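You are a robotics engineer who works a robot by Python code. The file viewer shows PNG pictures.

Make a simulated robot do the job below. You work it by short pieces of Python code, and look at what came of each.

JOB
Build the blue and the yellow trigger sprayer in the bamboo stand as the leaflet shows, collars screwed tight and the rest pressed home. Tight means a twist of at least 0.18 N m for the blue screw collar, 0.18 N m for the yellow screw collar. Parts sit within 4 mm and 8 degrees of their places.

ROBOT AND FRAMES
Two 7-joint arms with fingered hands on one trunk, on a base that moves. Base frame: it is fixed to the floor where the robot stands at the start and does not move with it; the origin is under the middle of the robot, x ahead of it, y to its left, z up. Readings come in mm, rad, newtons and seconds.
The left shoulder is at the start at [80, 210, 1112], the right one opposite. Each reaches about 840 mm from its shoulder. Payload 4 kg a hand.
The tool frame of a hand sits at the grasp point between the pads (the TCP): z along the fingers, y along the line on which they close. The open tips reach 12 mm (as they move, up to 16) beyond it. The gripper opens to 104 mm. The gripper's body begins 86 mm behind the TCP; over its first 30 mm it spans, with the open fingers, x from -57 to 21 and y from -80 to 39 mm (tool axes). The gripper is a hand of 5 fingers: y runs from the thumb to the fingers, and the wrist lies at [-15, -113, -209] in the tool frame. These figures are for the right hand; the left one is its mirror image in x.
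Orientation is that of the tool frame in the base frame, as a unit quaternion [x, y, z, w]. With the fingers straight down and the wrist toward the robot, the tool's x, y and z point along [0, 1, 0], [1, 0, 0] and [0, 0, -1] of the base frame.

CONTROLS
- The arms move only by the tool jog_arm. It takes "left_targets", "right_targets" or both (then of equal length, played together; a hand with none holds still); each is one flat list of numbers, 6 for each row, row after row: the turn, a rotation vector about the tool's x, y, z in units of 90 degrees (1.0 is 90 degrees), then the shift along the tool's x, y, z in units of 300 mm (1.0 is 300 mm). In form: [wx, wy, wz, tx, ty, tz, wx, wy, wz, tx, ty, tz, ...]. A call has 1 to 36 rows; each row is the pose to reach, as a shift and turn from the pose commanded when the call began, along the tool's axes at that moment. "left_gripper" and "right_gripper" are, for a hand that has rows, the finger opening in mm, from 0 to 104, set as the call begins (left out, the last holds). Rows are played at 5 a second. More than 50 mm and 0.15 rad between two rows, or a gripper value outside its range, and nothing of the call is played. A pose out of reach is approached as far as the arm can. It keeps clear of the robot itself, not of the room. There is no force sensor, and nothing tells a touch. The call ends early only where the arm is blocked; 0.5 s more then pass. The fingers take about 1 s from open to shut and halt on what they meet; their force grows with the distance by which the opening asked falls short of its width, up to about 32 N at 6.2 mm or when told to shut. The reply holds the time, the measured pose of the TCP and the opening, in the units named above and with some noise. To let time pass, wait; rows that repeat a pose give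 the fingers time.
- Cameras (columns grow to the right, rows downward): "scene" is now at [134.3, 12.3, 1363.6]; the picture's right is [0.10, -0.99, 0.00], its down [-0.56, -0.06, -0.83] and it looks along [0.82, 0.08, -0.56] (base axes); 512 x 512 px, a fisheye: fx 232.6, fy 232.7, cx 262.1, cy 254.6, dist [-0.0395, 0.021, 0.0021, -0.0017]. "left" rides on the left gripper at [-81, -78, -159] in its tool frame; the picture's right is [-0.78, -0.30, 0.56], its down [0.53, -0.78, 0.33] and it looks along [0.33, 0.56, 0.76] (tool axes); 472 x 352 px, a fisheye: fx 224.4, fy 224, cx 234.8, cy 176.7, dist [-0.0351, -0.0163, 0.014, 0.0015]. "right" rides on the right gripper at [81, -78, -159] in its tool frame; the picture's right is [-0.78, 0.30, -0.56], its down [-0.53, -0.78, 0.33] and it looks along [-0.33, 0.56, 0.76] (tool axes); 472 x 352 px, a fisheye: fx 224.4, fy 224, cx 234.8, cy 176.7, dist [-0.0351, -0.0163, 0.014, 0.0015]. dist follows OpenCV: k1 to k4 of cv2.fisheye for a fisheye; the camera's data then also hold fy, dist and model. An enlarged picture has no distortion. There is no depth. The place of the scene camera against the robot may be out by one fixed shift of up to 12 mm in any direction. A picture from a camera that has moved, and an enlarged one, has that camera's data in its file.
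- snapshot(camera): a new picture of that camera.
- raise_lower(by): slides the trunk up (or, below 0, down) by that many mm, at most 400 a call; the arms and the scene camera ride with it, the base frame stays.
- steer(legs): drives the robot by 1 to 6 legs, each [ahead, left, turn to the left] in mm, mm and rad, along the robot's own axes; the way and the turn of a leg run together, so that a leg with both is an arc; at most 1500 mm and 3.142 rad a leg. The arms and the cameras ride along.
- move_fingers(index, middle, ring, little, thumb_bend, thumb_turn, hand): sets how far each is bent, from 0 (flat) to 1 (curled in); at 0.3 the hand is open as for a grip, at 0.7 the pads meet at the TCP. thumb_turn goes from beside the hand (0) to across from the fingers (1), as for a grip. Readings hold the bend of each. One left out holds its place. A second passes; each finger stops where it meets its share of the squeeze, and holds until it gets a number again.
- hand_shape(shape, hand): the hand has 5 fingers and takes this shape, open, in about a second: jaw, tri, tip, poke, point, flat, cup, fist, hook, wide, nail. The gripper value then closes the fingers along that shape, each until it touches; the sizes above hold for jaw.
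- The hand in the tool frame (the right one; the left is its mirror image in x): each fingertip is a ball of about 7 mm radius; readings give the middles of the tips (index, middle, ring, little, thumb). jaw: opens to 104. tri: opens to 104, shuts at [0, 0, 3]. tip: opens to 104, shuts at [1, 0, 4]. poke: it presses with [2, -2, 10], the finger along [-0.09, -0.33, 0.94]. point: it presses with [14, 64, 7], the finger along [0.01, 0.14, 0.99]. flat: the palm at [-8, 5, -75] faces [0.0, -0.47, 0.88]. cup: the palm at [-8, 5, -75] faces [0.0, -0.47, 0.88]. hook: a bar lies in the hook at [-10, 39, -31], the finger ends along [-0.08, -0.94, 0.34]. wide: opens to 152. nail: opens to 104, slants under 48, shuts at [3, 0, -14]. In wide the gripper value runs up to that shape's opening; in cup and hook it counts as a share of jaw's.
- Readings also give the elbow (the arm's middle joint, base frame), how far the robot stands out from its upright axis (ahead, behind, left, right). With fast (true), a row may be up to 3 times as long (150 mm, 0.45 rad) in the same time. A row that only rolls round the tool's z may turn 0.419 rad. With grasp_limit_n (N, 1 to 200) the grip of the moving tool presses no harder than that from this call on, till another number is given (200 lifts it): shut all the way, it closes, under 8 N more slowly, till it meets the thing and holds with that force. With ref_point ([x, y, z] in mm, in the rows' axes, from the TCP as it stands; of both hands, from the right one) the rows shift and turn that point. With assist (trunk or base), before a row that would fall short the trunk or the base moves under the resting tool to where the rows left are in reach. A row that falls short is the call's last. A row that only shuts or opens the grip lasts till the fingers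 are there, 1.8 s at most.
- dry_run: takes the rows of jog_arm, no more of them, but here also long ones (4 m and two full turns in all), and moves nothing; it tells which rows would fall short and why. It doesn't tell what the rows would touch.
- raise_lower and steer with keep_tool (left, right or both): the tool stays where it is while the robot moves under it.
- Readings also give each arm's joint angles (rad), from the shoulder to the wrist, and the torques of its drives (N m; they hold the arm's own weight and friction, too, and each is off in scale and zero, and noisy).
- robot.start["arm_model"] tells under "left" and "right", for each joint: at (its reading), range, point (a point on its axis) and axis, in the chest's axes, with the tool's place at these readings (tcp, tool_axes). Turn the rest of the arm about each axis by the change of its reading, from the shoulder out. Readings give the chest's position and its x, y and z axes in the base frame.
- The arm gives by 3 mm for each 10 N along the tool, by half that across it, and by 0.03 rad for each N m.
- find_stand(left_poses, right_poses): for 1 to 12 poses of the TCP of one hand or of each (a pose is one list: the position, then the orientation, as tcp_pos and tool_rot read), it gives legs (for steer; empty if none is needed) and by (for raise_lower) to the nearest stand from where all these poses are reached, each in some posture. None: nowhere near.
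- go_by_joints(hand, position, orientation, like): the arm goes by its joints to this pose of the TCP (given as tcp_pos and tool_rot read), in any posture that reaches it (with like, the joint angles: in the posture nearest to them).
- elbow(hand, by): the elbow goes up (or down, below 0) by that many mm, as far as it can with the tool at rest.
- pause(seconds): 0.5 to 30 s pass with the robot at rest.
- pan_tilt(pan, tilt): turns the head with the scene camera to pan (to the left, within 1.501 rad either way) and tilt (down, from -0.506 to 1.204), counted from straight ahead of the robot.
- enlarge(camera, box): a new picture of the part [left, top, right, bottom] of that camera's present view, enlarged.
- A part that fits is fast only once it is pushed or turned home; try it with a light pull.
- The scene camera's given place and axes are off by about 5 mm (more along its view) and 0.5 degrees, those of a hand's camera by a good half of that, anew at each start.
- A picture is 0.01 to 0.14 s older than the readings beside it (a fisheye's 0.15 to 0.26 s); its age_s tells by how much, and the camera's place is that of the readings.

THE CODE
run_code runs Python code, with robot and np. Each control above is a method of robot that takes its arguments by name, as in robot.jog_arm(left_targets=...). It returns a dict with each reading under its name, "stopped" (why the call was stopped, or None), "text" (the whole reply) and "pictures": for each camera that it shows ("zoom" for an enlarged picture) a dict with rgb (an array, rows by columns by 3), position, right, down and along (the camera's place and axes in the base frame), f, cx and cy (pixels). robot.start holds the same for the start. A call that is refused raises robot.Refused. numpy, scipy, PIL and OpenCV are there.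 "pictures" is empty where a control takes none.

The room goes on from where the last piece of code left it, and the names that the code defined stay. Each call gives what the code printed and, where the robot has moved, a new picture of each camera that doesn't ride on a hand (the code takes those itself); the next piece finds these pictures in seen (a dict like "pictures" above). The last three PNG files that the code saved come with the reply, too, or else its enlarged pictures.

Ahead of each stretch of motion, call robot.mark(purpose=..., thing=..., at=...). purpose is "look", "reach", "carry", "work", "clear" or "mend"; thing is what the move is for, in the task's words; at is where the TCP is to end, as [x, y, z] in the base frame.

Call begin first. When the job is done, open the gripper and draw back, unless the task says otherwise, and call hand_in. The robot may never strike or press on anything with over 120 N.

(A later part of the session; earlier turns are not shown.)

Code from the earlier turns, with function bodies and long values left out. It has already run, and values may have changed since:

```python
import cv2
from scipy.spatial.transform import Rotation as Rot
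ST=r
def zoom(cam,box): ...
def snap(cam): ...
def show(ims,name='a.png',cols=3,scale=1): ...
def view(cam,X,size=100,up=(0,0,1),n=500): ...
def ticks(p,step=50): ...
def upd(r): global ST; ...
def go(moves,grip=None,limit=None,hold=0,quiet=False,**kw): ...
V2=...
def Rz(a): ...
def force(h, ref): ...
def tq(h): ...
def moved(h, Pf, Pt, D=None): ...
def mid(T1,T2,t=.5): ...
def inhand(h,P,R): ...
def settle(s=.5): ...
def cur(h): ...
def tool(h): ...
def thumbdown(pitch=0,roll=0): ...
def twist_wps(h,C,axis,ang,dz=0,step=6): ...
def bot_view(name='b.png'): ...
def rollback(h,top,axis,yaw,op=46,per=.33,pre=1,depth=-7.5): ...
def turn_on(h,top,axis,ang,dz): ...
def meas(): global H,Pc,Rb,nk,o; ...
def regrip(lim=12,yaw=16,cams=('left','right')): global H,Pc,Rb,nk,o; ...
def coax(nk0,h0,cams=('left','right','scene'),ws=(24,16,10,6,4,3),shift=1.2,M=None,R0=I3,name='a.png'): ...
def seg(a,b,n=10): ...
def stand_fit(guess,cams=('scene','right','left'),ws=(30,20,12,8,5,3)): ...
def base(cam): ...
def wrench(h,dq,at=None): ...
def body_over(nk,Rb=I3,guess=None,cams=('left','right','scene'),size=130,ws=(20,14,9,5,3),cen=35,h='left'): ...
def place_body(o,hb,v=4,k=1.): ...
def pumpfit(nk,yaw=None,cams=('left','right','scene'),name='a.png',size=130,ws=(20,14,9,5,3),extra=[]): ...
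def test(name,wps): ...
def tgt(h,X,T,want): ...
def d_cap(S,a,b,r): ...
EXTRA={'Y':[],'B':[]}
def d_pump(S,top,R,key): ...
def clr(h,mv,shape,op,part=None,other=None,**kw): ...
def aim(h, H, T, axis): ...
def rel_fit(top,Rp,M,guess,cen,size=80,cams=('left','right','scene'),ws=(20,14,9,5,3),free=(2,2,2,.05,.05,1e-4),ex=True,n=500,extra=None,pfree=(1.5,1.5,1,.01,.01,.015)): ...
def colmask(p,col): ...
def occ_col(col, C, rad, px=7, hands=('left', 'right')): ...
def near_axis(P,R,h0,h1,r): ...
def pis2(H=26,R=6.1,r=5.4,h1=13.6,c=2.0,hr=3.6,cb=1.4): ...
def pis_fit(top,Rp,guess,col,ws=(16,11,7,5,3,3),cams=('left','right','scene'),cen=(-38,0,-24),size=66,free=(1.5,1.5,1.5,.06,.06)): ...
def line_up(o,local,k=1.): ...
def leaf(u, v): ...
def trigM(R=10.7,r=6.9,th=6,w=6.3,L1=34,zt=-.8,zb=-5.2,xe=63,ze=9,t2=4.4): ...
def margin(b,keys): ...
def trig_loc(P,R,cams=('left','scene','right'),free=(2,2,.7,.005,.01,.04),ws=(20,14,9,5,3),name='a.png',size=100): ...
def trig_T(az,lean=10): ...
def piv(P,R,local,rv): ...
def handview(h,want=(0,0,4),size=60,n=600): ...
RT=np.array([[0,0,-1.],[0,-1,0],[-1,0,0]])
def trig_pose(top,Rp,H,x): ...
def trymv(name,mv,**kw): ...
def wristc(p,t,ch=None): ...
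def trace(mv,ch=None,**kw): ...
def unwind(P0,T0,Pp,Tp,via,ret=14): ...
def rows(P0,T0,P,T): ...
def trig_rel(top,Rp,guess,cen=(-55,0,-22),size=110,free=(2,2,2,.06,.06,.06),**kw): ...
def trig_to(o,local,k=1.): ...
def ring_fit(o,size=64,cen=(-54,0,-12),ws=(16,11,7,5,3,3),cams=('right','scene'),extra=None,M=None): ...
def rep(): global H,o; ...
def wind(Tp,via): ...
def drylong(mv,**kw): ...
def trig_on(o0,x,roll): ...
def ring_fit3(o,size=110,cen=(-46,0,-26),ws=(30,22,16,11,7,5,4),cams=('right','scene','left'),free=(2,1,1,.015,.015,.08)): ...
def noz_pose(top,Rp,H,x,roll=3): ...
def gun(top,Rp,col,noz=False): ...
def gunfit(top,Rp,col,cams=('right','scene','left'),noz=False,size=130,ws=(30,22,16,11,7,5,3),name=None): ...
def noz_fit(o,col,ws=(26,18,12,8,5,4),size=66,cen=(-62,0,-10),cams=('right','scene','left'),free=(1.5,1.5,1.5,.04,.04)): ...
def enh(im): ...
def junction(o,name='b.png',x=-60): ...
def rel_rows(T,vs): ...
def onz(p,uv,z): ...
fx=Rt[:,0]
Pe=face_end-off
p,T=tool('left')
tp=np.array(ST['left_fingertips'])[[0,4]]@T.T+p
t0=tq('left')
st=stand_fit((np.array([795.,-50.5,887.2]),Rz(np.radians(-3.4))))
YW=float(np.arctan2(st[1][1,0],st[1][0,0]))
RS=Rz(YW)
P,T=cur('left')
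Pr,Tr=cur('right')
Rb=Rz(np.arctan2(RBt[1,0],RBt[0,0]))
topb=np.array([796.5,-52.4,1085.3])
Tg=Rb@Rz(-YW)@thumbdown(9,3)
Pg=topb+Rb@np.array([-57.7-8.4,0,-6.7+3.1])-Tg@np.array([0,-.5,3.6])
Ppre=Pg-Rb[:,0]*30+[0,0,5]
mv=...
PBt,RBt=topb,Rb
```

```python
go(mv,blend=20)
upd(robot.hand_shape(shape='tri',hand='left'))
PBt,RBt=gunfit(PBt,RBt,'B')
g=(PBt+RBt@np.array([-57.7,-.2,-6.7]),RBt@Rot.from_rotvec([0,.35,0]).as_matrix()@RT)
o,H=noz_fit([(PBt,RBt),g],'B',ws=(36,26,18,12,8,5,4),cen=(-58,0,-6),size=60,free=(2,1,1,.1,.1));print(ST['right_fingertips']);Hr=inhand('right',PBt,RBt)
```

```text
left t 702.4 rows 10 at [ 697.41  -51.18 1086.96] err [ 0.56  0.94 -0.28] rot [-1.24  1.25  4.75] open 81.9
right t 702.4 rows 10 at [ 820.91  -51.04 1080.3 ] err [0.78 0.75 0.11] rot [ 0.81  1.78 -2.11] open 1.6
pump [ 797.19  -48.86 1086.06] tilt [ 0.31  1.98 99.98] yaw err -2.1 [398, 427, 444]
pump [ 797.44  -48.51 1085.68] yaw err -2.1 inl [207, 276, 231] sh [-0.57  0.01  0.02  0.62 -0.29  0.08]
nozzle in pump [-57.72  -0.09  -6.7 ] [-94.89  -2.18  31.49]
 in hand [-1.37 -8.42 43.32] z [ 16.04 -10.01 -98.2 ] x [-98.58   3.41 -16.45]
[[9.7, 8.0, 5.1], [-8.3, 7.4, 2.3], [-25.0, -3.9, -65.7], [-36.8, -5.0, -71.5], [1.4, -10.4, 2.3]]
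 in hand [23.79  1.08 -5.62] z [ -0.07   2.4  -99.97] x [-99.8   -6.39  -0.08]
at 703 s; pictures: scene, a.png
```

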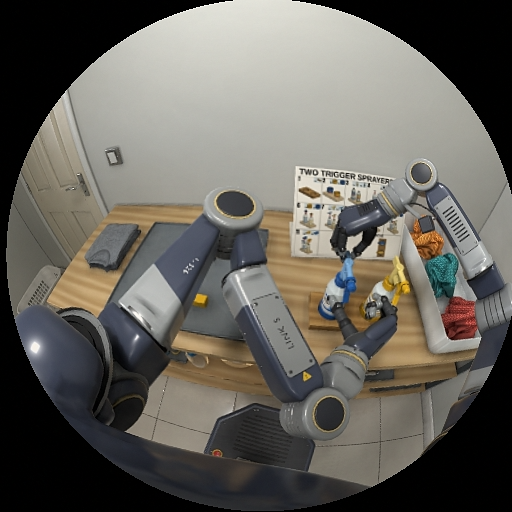

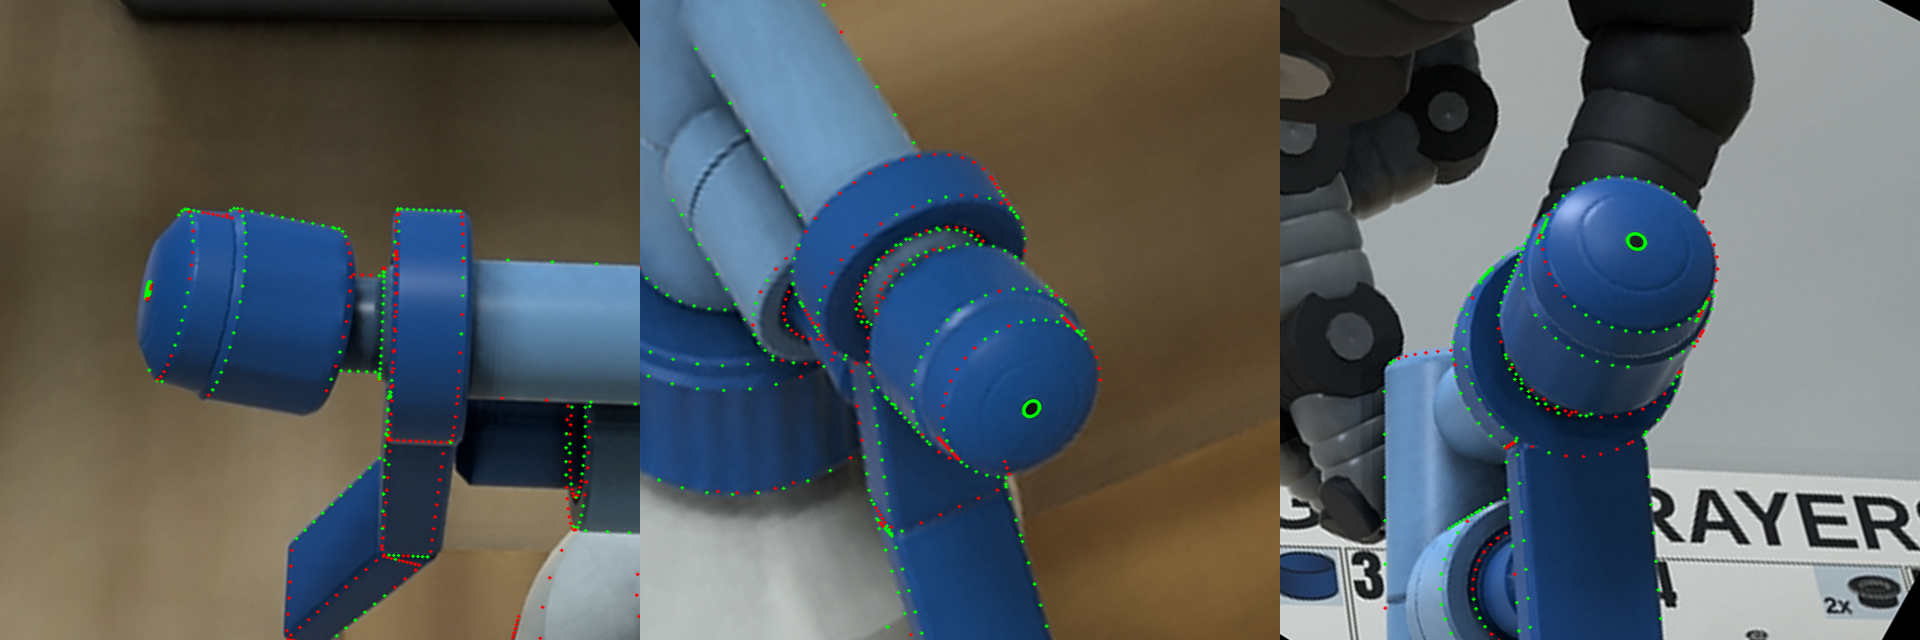

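```python
top,Rp=o[0];Rb=Rz(np.arctan2(Rp[1,0],Rp[0,0])+.02)
Tg=Rb@Rz(-YW)@thumbdown(9,3);G=o[1][0]+o[1][1][:,2]*9.;Pg=tgt('left',G,Tg,(0,-.5,3.6));print(Pg)
go({'left':[(Pg-Rb[:,0]*12,Tg,10),(Pg,Tg,6)]},grip={'left':31},limit=200,blend=6);settle()
PBt,RBt=gunfit(top,Rp,'B');g=(PBt+RBt@np.array([-57.7,-.1,-6.7]),RBt@Rot.from_rotvec([0,.32,0]).as_matrix()@RT)
o,H=noz_fit([(PBt,RBt),g],'B',ws=(26,18,12,8,5,4),cen=(-58,0,-6),size=70,free=(2,1,1,.1,.1));print('grip point',H[0]+H[1][:,2]*9,ST['left_fingertips'])
```

```text
[ 727.93  -41.92 1082.55]
left t 705.0 rows 6 at [ 725.75  -41.9  1082.81] err [-2.18  0.02  0.25] rot [-6.05  2.11  0.15] open 27.6
pump [ 796.26  -49.02 1085.88] tilt [-0.36  1.95 99.98] yaw err 0.2 [410, 433, 496]
pump [ 796.41  -49.14 1085.73] yaw err 0.1 inl [231, 318, 293] sh [ 0.05  0.14 -0.24  0.17  0.24 -0.59]
nozzle in pump [-57.69  -0.06  -6.74] [-95.08  -1.92  30.93]
 in hand [-1.76  2.49 13.91] z [ 15.2    1.77 -98.82] x [-98.62   6.84 -15.05]
grip point [-0.39  2.65  5.01] [[-8.3, 21.7, 4.0], [9.1, 22.1, 4.3], [25.5, -6.4, -54.1], [35.7, -8.0, -62.3], [0.0, -23.6, 3.3]]
at 706 s; pictures: scene, a.png
```

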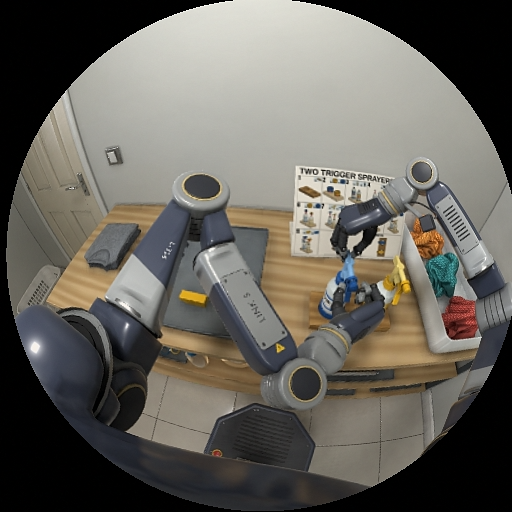

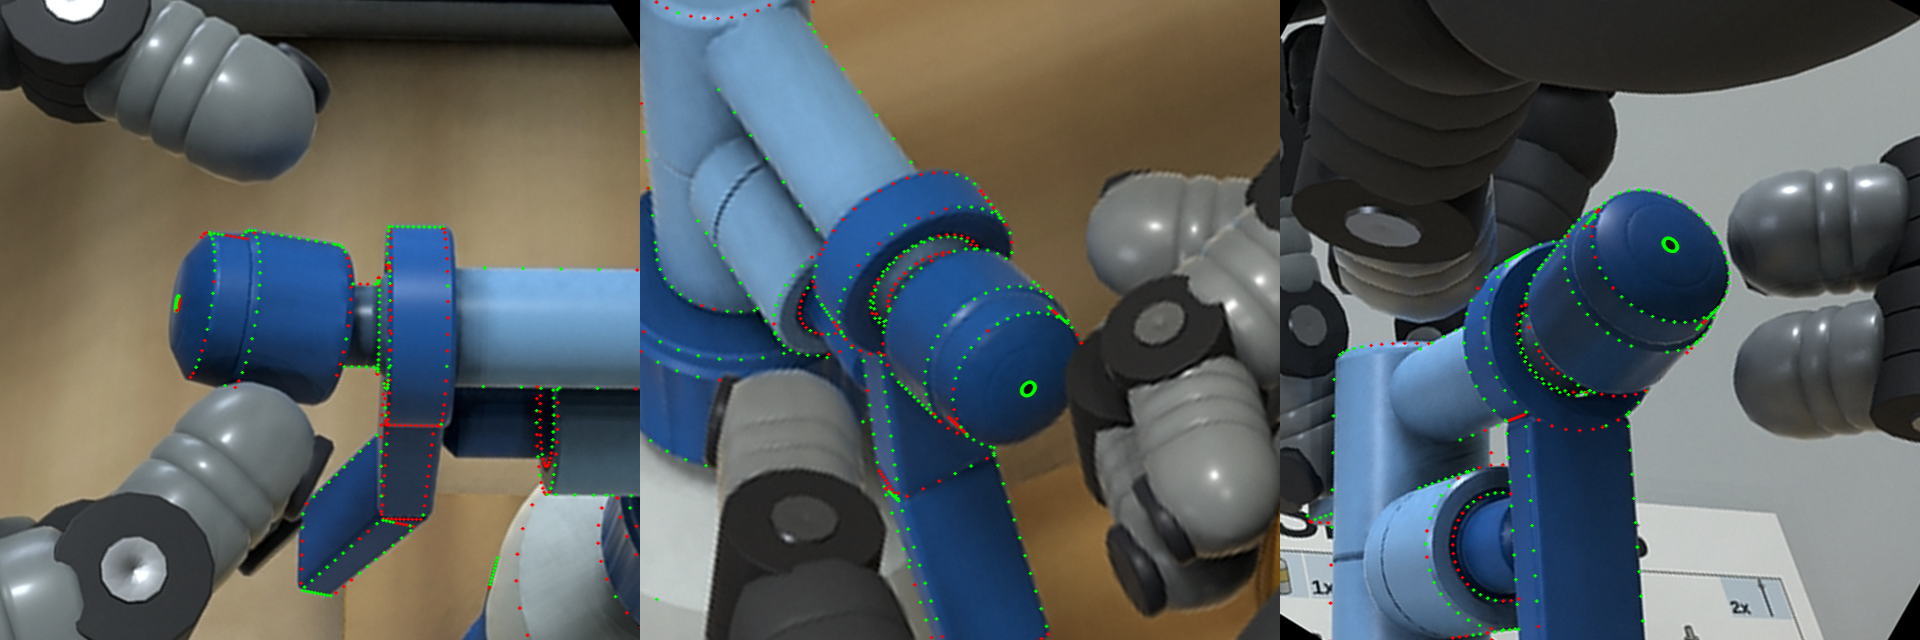

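```python
r=upd(robot.jog_arm(left_targets=[0,0,0,-.2/300,2.9/300,.9/300]*3,left_gripper=0.,grasp_limit_n=13));print(ST['left_opening'],ST['left_fingertips'])
robot.mark(purpose='work',thing='blue nozzle',at=[733,-47,1079])
top,Rp=o[0];ax=Rp[:,0];t0=tq('left');P,T=cur('left');Pr,Tr=cur('right')
D=Rot.from_rotvec(-Rp[:,1]*np.radians(9)).as_matrix();print((D@T)[:,2])
G=P+T@np.array([0,0,3.6]);Pn_,Tn_=moved('left',G,G+ax*2.5+[0,-1.5,-3.4],D)
go({'left':[(Pn_,Tn_)],'right':[(Pr+[0,-1.5,0],Tr)]},w=.04);settle();print(force('left',t0))
PBt,RBt=gunfit(top,Rp,'B');junction([(PBt,RBt)],x=-57);g=(PBt+RBt@np.array([-57.3,-.1,-6.7]),RBt@Rot.from_rotvec([0,.1,0]).as_matrix()@RT)
o,H=noz_fit([(PBt,RBt),g],'B',ws=(36,26,18,12,8,5,4),cen=(-58,0,-6),size=64,free=(2,1,1,.12,.12));print('grip point',H[0]+H[1][:,2]*9,ST['left_fingertips'])
```

```text
9.0 [[-8.7, 12.7, 3.9], [9.8, 11.1, 4.8], [25.5, -6.4, -54.1], [35.7, -8.0, -62.3], [-0.2, -15.0, 4.4]]
[ 1.   -0.08 -0.  ]
left t 708.0 rows 5 at [ 729.91  -46.18 1079.12] err [ 0.49 -0.04  0.45] rot [ 3.57 -4.58 -4.5 ] open 10.5
right t 708.0 rows 5 at [ 822.53  -52.86 1079.06] err [ 1.54 -0.61 -1.37] rot [-2.87 -0.52  0.51] open 1.3
[ 0.47 -1.82  0.22]
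pump [ 798.33  -51.12 1085.3 ] tilt [ -0.36   0.86 100.  ] yaw err 0.8 [409, 354, 409]
pump [ 798.34  -51.1  1085.58] yaw err 0.9 inl [187, 206, 183] sh [ 0.66  1.    0.21  0.53 -0.72 -0.19]
nozzle in pump [-57.66  -0.02  -6.67] [-99.92  -1.13   3.79]
 in hand [-0.73  1.03 11.03] z [  3.72   3.47 -99.87] x [-99.76   5.9   -3.51]
grip point [-0.4   1.34  2.05] [[-8.9, 11.2, 3.2], [9.0, 9.5, 3.8], [24.3, -3.9, -66.8], [37.1, -5.9, -69.9], [0.4, -13.5, 2.0]]
at 709 s; pictures: scene, b.png, a.png
```

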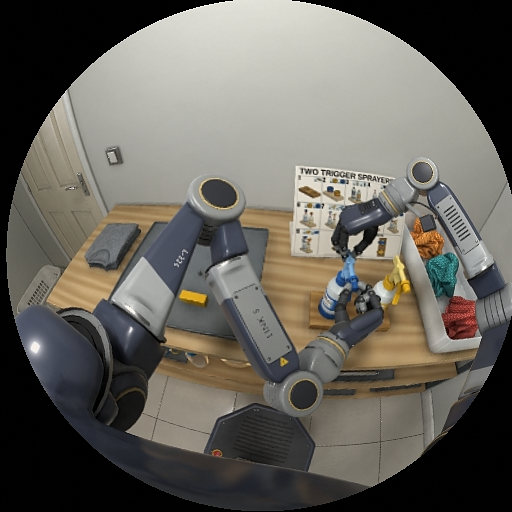

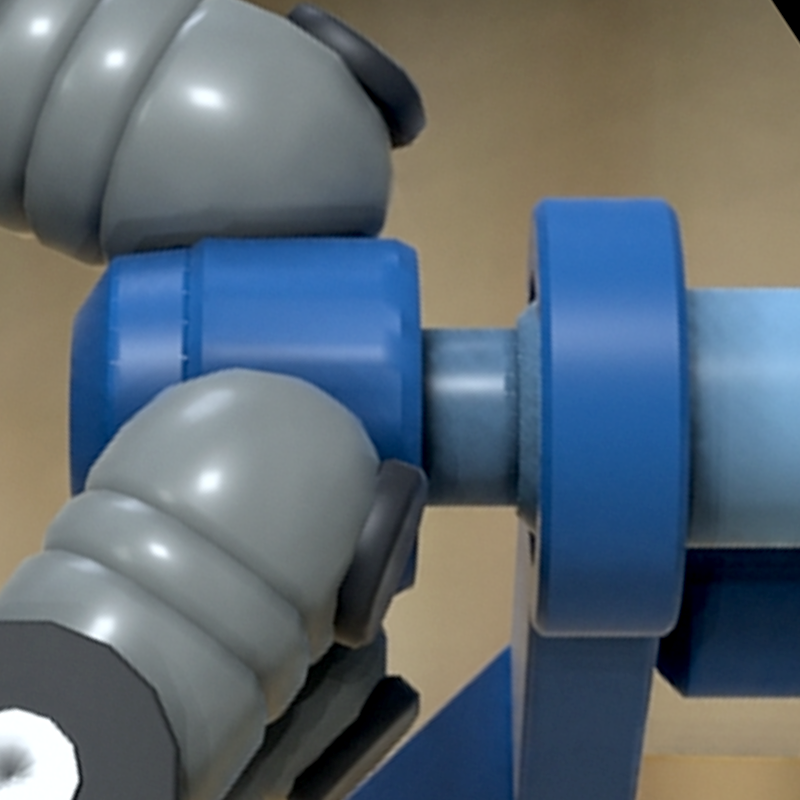

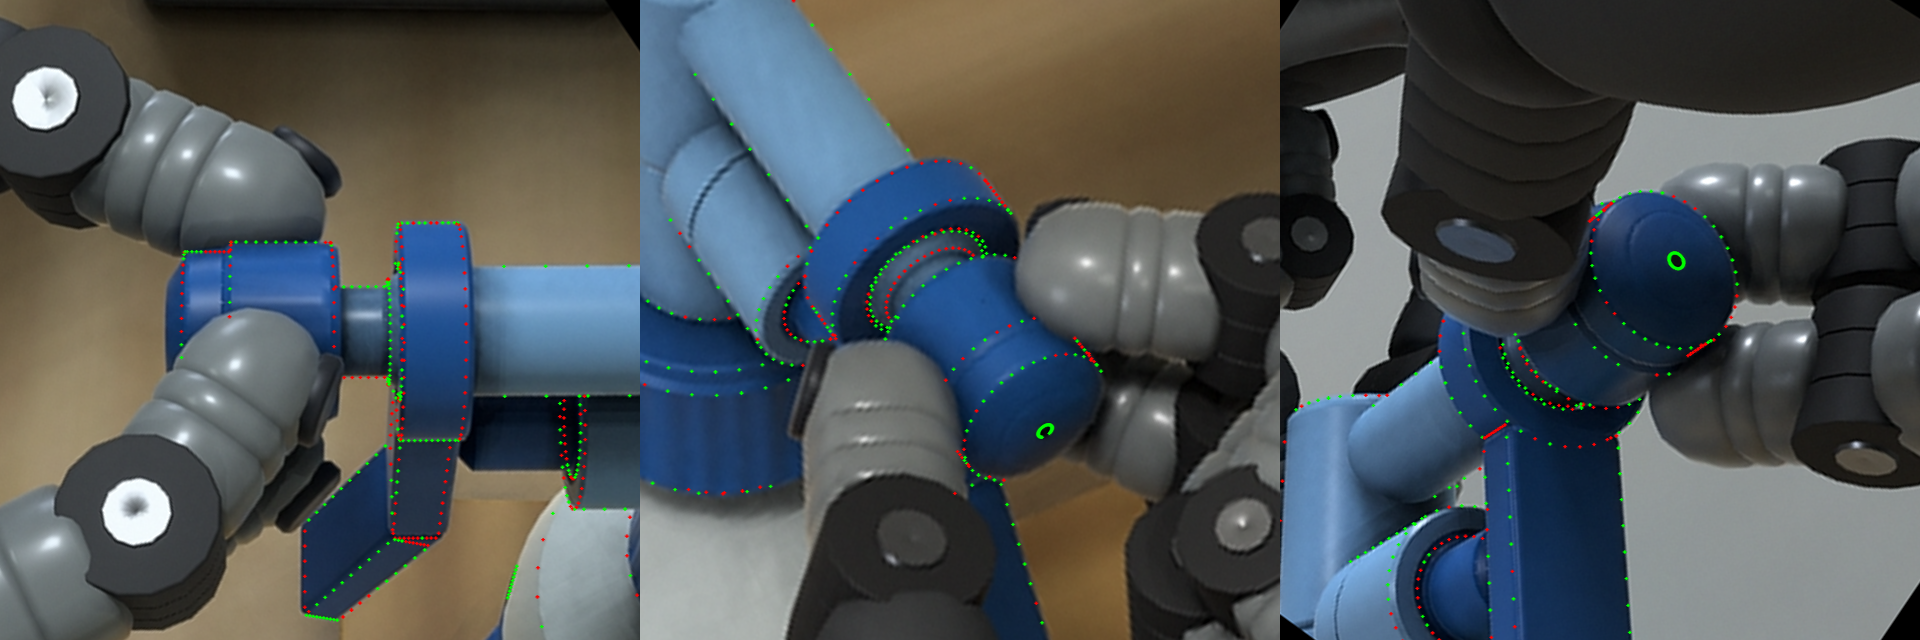

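```python
top,Rp=o[0];ax=Rp[:,0];t0=tq('left');P,T=cur('left');Pr,Tr=cur('right');top_a=top
dl=[1.5,3.5,5.5,7,8];dr=[-1,-2.5,-4,-5.2,-6]
r=upd(robot.jog_arm(left_targets=rel_rows(T,[ax*d+[0,.06*d,-.03*d] for d in dl]),right_targets=rel_rows(Tr,[ax*d for d in dr]),left_gripper=0.,right_gripper=0.,grasp_limit_n=18));settle();print(force('left',t0))
PBt,RBt=gunfit(top,Rp,'B');junction([(PBt,RBt)],x=-57)
o,H=noz_fit([(PBt,RBt),(PBt+RBt@np.array([-56.5,0,-6.7]),RBt@RT)],'B',ws=(36,26,18,12,8,5,4),cen=(-57,0,-8),size=60,free=(2,1,1,.05,.05));print(o[0][0]-top_a,ST['left_opening'],ST['left_fingertips'])
```

```text
[-8.14  0.49  0.09]
pump [ 796.02  -50.94 1085.67] tilt [-1.72  0.97 99.98] yaw err 1.2 [377, 294, 427]
pump [ 795.84  -50.75 1085.72] yaw err 1.3 inl [165, 182, 144] sh [ 0.39 -0.07  0.3   0.26 -0.12  0.32]
nozzle in pump [-52.79  -0.21  -6.74] [-99.92   3.12   2.31]
 in hand [ 0.08  0.91 10.16] z [  1.03   0.92 -99.99] x [-99.8    6.17  -0.97]
[-2.5   0.35  0.14] 9.7 [[-9.0, 11.0, 3.4], [8.8, 10.3, 2.8], [24.3, -3.9, -66.8], [37.1, -5.9, -69.9], [-0.3, -13.8, 2.4]]
at 710 s; pictures: scene, b.png, a.png
```

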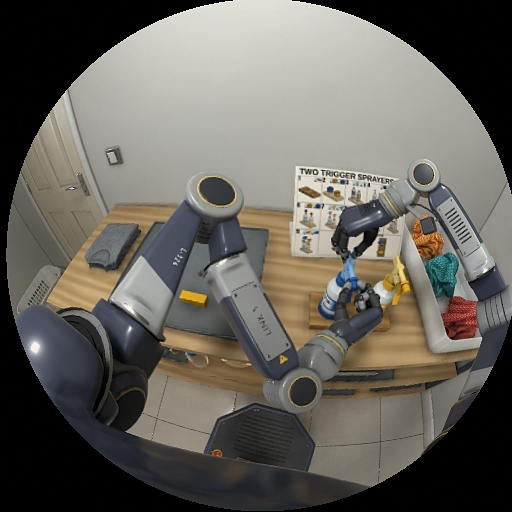

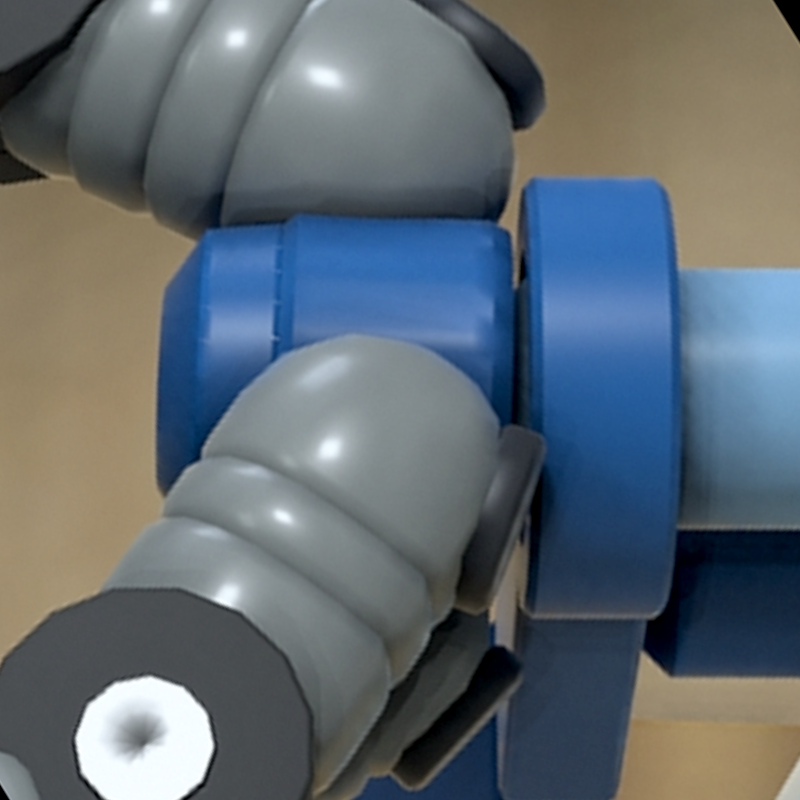

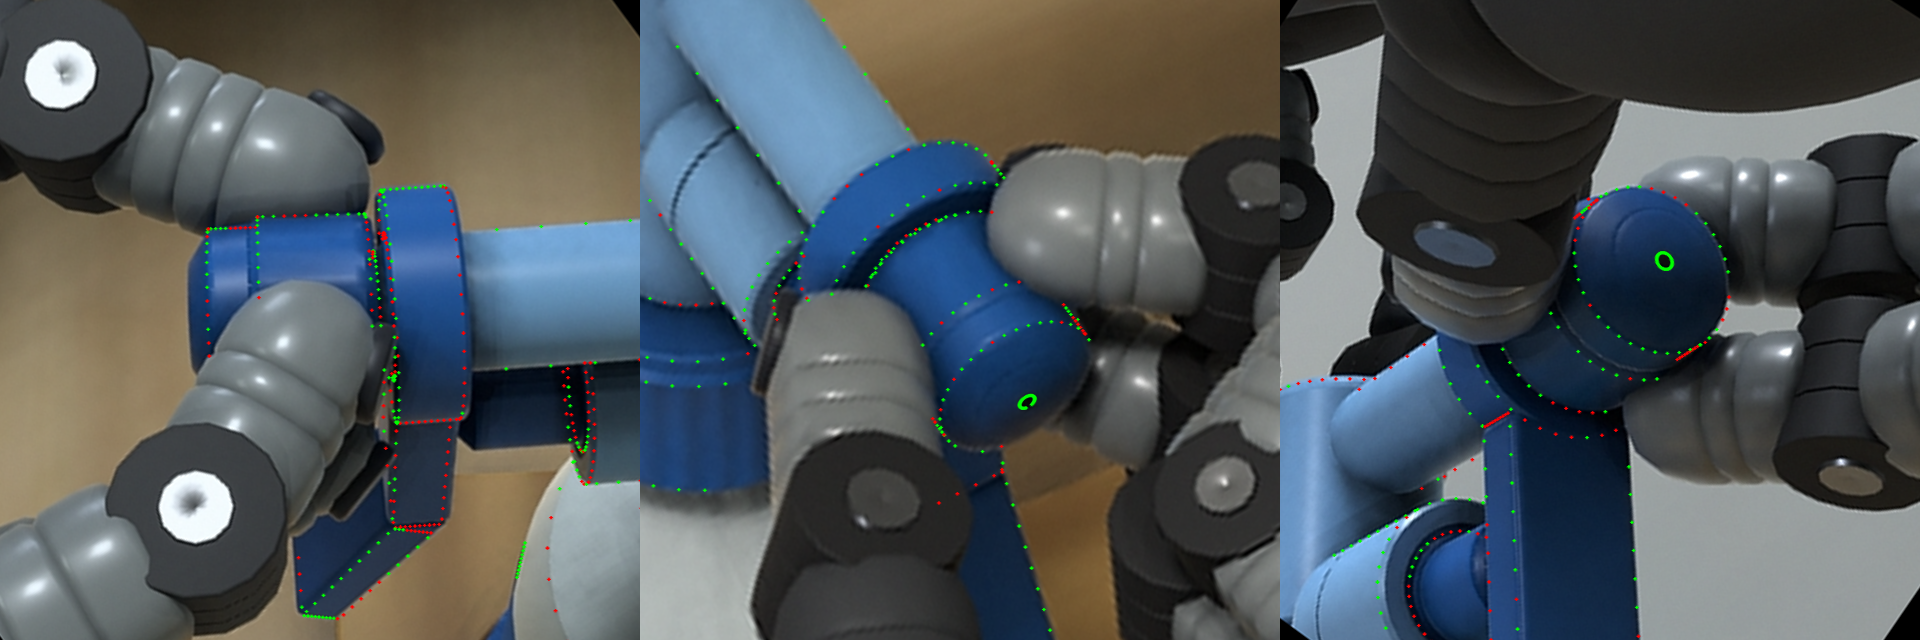

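```python
P,T=cur('left');Pr,Tr=cur('right')
dl=[2.5,5,6,6,4,1,-2,-4.5,-6];dr=[-.3,-.8,-1,-1,1,3.5,6,7.5,8]
r=upd(robot.jog_arm(left_targets=rel_rows(T,[ax*d for d in dl]),right_targets=rel_rows(Tr,[ax*d for d in dr])));settle();print(force('left',t0))
PBt,RBt=gunfit(*o[0],'B',noz=True);junction([(PBt,RBt)],x=-55)
o,H=noz_fit([(PBt,RBt),(PBt+RBt@np.array([-52.8,0,-6.7]),RBt@RT)],'B',ws=(36,26,18,12,8,5,4),cen=(-55,0,-8),size=60,free=(2,1,1,.04,.04));print(o[0][0]-top_a,ST['left_opening'],ST['right_fingertips'])
```

```text
[ 4.99 -0.29  1.  ]
pump [ 797.53  -50.79 1085.64] tilt [-0.7   0.9  99.99] yaw err 0.8 [376, 334, 445]
pump [ 797.03  -50.53 1085.98] yaw err 0.8 inl [168, 178, 147] sh [ 0.26  0.62 -0.02  0.38 -0.36 -0.4 ]
nozzle in pump [-52.62  -0.08  -6.88] [-99.98   0.94   1.5 ]
 in hand [-1.37  1.13 10.38] z [  1.38   0.99 -99.99] x [-99.8    6.16  -1.31]
[-1.31  0.57  0.4 ] 9.3 [[8.6, 7.7, 5.2], [-9.9, 7.0, 3.3], [-25.0, -3.9, -65.7], [-36.8, -5.0, -71.5], [0.3, -10.0, 3.0]]
at 713 s; pictures: scene, b.png, a.png
```

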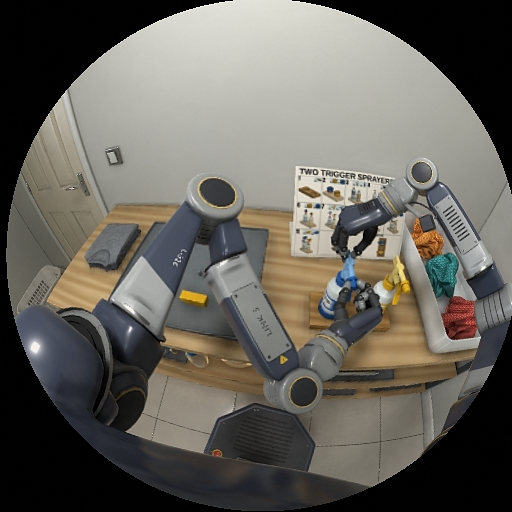

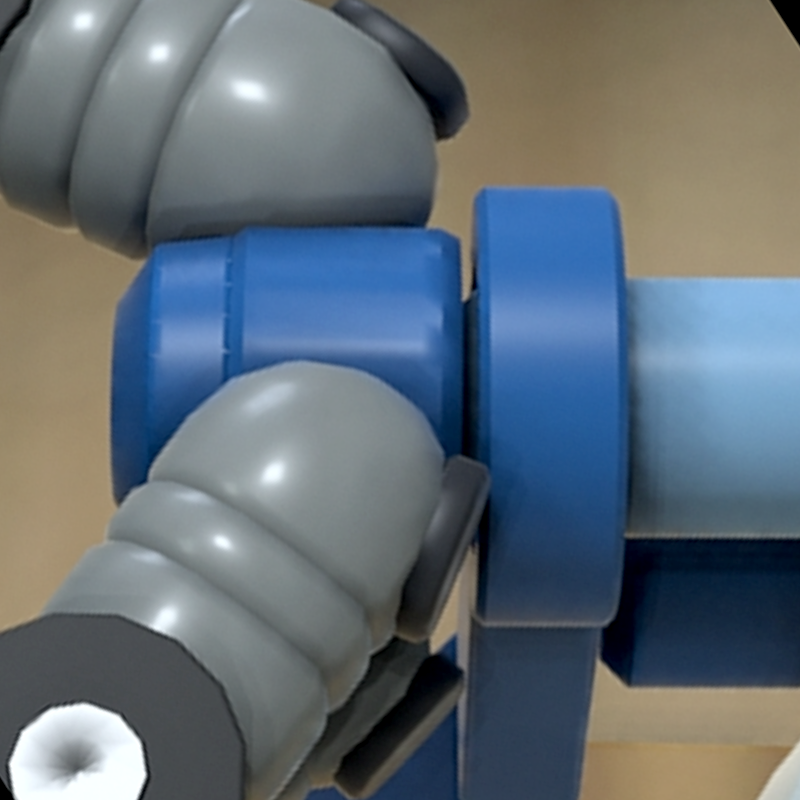

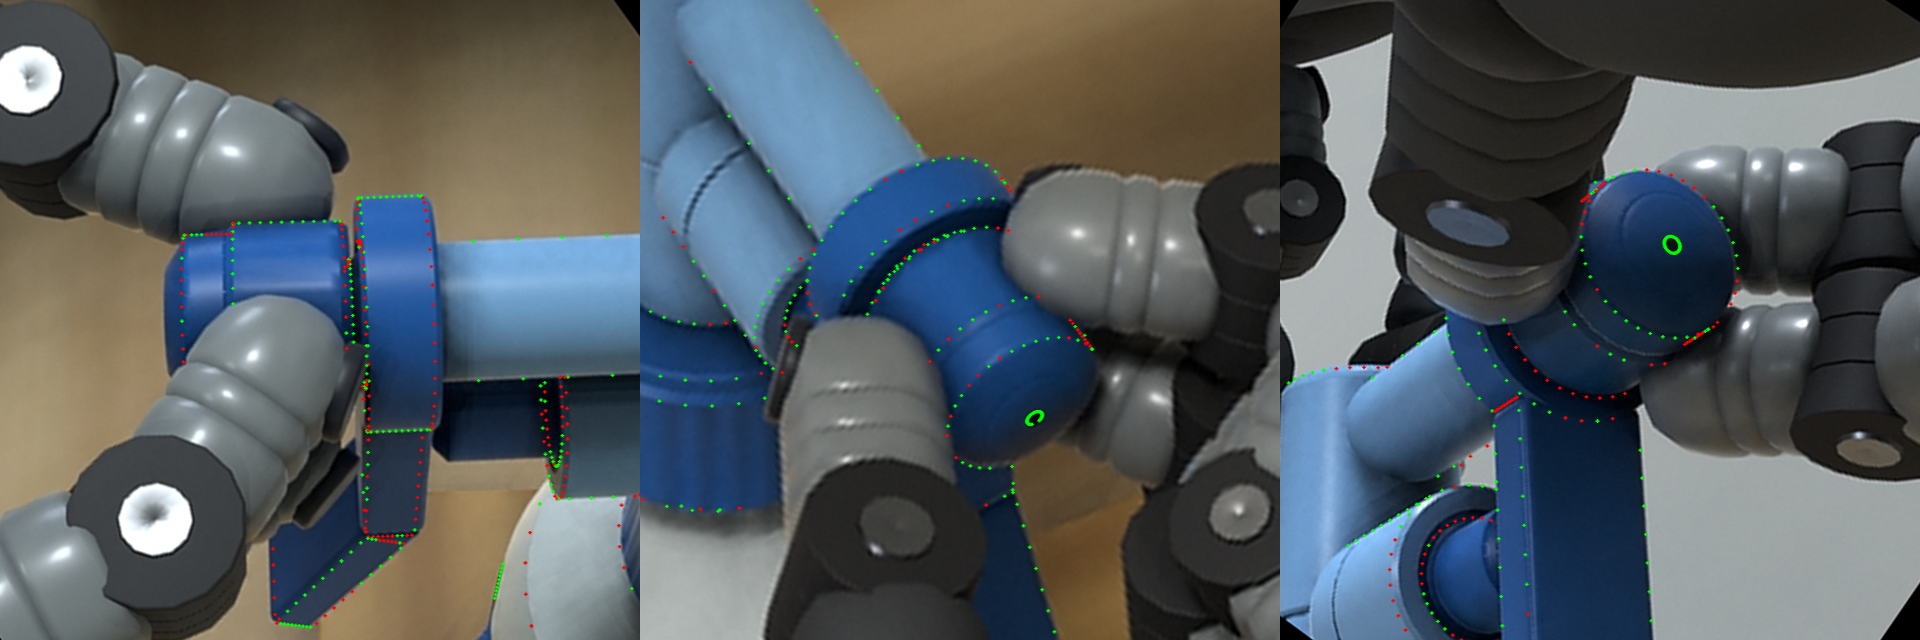

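```python
EXTRA['B']=EXTRA['B'][:4]+[((-58,0,-6.7),(-61,0,-6.7),9.)]
P,T=cur('left');Pr,Tr=cur('right')
robot.mark(purpose='clear',thing='blue nozzle',at=(P-ax*24).round().tolist())
go({'left':[(P+ax*1.5,T,.8),(P-ax*24,T,9)],'right':[(Pr-ax*1.,Tr,.55),(Pr+[0,0,38],Tr,14)]},grip={'left':34,'right':32},limit=200,blend=.2);settle()
PBt,RBt=gunfit(PBt,RBt,'B',noz=True,name='b.png')
SB=np.array([797,182,878.]);SY=np.array([815,335,878.])
pb=[view(c,SB,120,n=600) for c in('scene','right')];py=[view(c,SY,120,n=600) for c in('scene','right')]
show([ticks(p) for p in pb+py],'a.png',2);print(type(V2),len(V2))
```

```text
left t 715.6 rows 6 at [ 707.83  -43.21 1078.74] err [-2.47  1.28 -1.23] rot [-0.52  4.52 -4.1 ] open 35.4
right t 715.6 rows 6 at [ 823.23  -52.74 1118.84] err [ 2.27 -1.19  1.04] rot [ 2.02 -1.09 -1.36] open 31.3
pump [ 798.5   -52.93 1085.83] tilt [  0.12  -0.12 100.  ] yaw err 0.5 [438, 517, 537]
<class 'dict'> 21
at 716 s; pictures: scene, b.png, a.png
```

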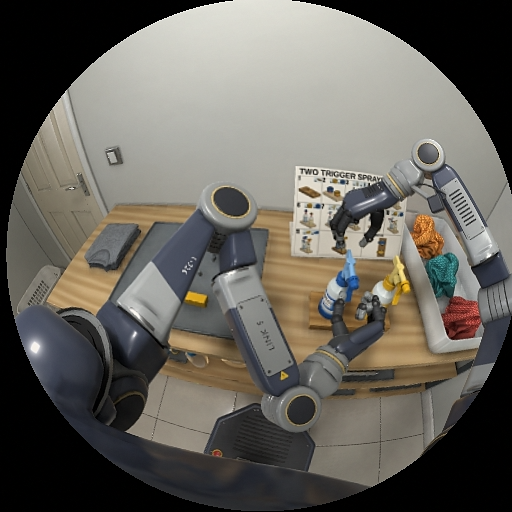

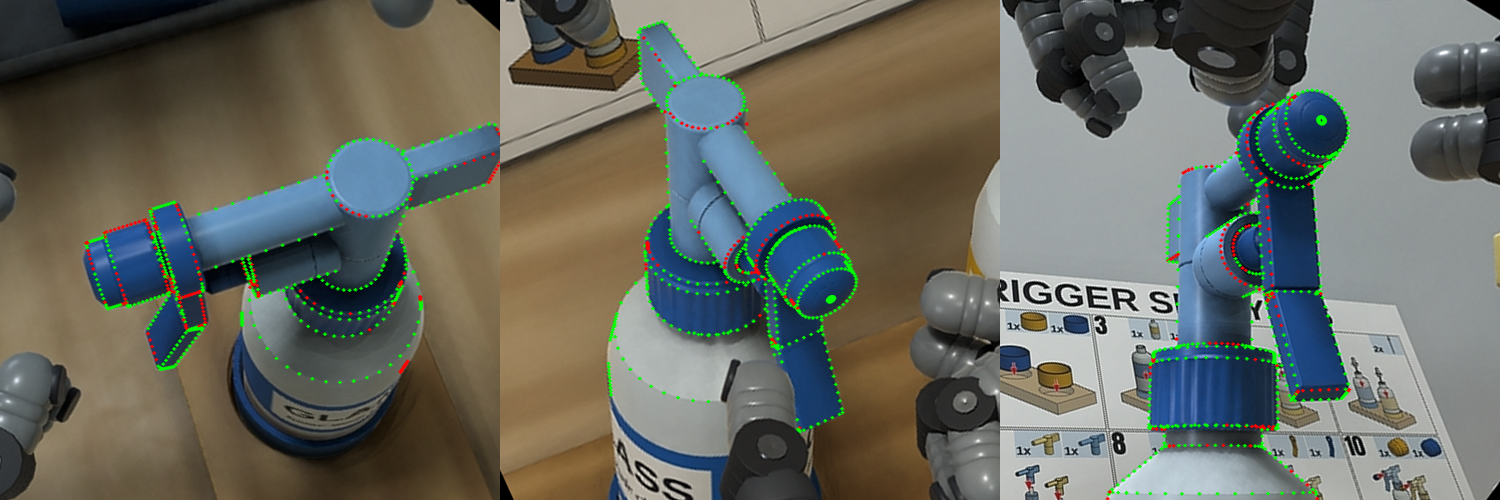

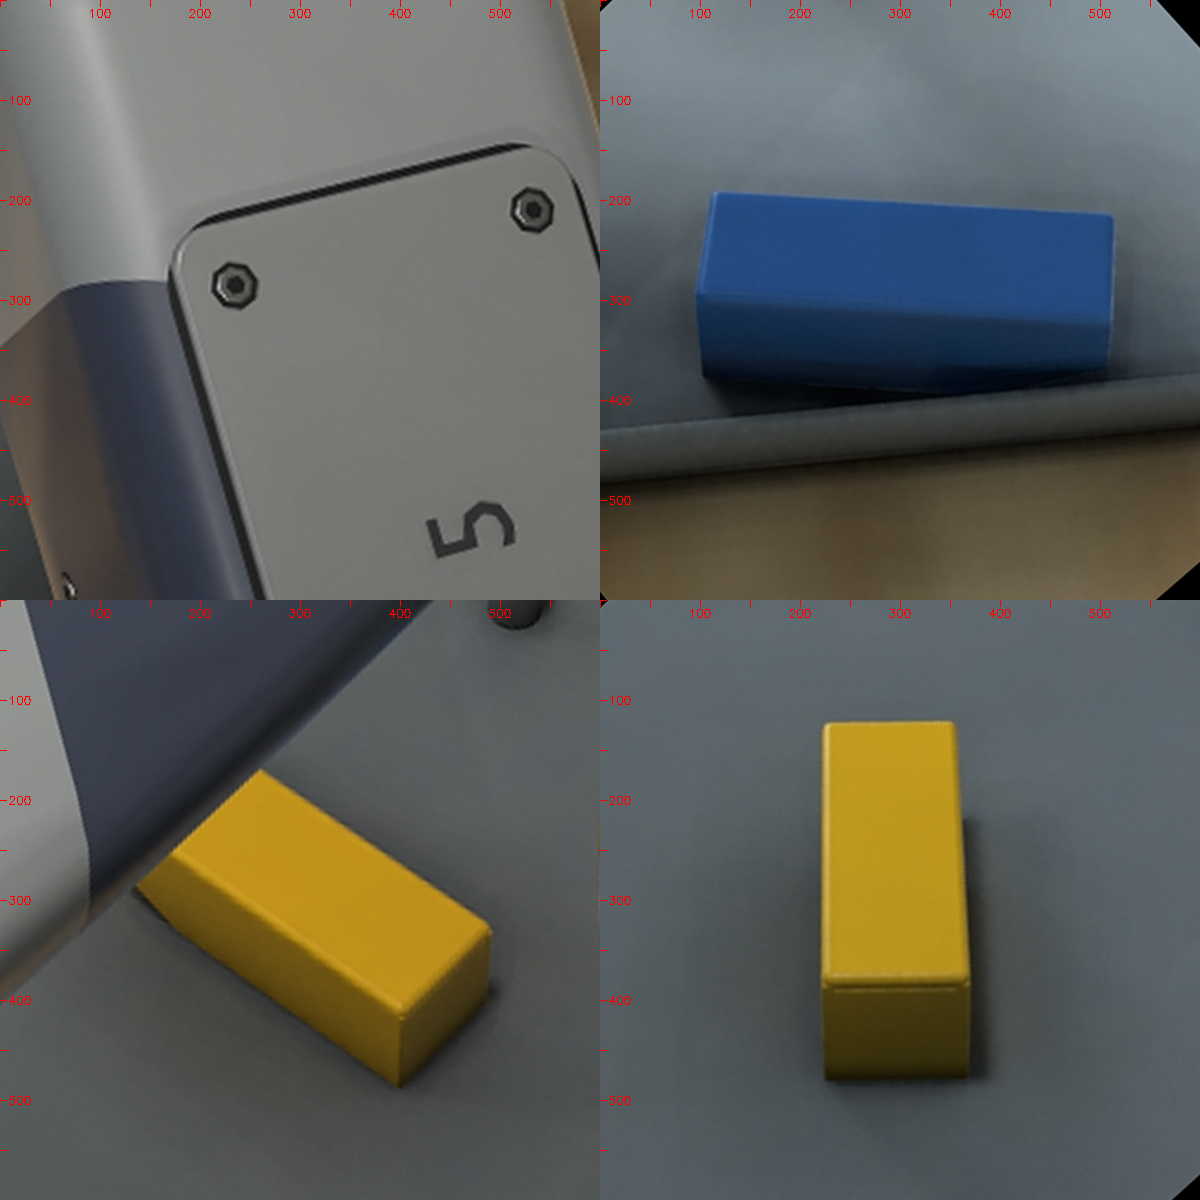

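```python
print(list(V2.keys()))
ks=[k for k in V2 if 'shr' in str(k).lower() or 'hood' in str(k).lower()];print(ks)
b=snap('scene');Image=__import__('PIL.Image').Image
z1=zoom('scene',[322,226,362,262]);z2=zoom('scene',[365,225,410,265])
bl=snap('left');br=snap('right')
show([cv2.resize(z['rgb'],(700,700)) for z in(z1,z2)],'a.png',2);show([cv2.resize(z['rgb'],(944,704)) for z in(bl,br)],'b.png',2)
```

```text
['ypis', 'bpis', 'ynoz', 'bnoz', 'yshr', 'bshr', 'bbody', 'ybody', 't1', 't2', 'btrig', 'ytrig', 'ycup', 'bcup', 'ybot', 'bbot', 'ytop', 'ycol', 'g2', 'holeL', 'tubes']
['yshr', 'bshr']
at 716 s; pictures: a.png, b.png
```

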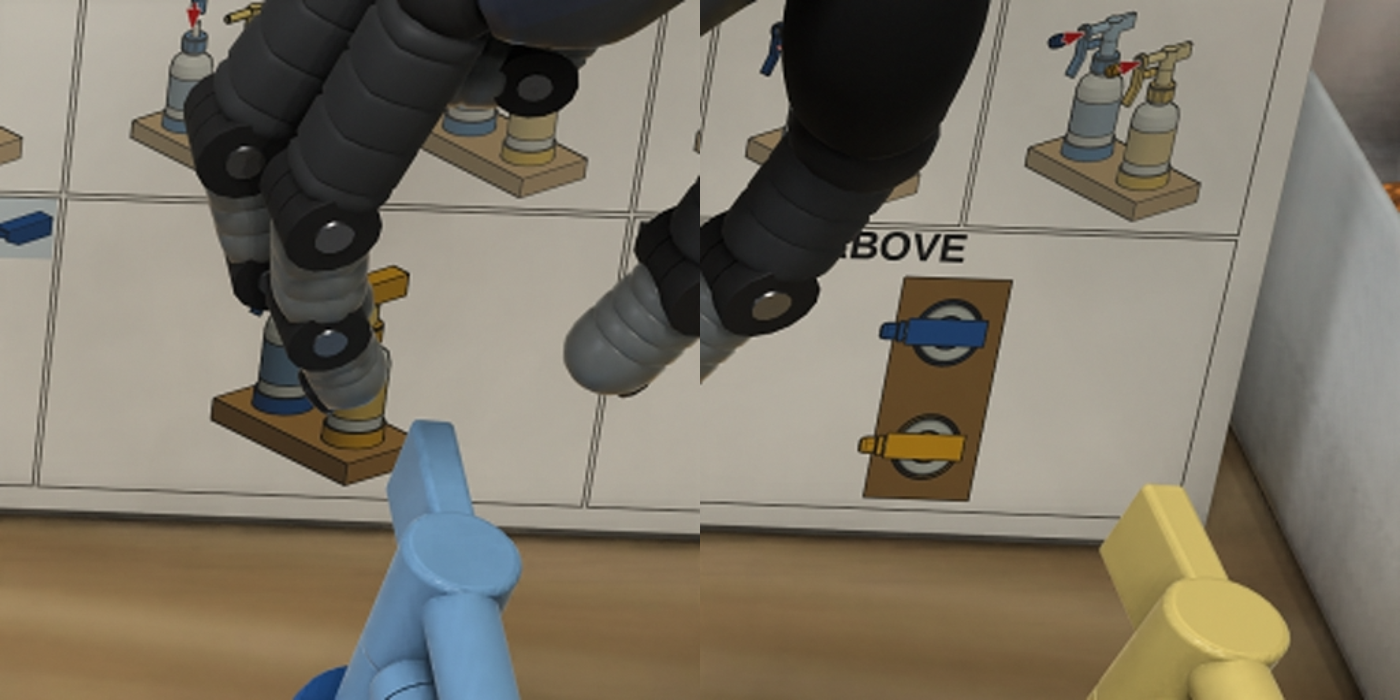

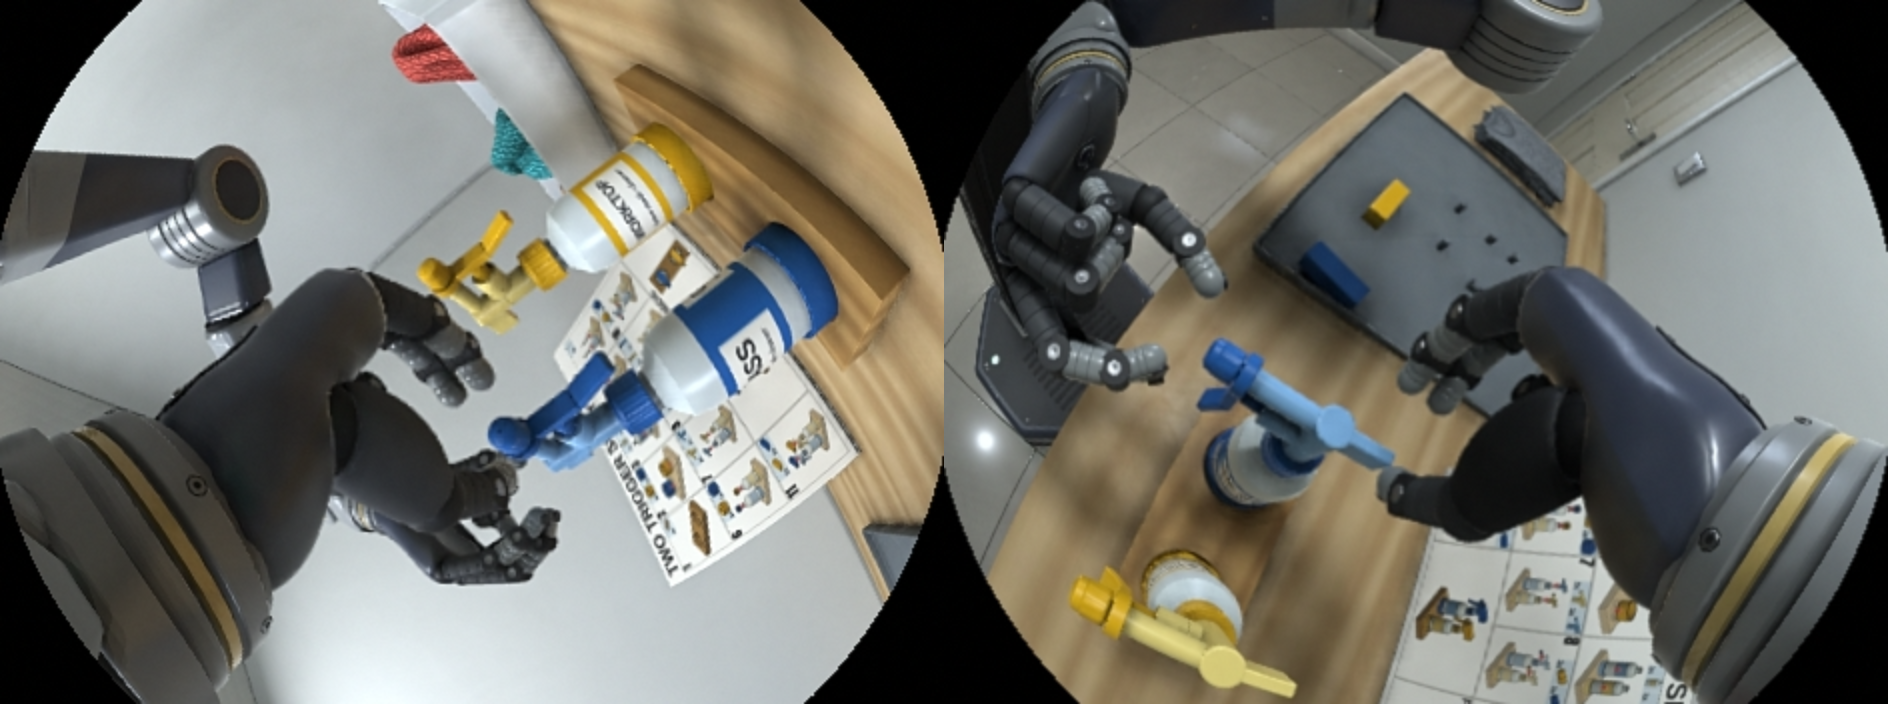

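```python
za=zoom('right',[228,278,288,338]);zb=zoom('left',[378,196,432,250]);zc=zoom('left',[314,108,364,158]);zd=zoom('scene',[372,234,396,258])
show([cv2.resize(z['rgb'],(800,800),interpolation=cv2.INTER_CUBIC) for z in(za,zb,zc,zd)],'a.png',2)
v=V2['yshr'],V2['bshr'];print(type(v[0]))
ims=[]
for e in v:
    for p in (e if isinstance(e,(list,tuple)) else [e]): ims.append(p['rgb'])
show(ims,'b.png',2)
```

```text
<class 'list'>
at 716 s; pictures: a.png, b.png
```

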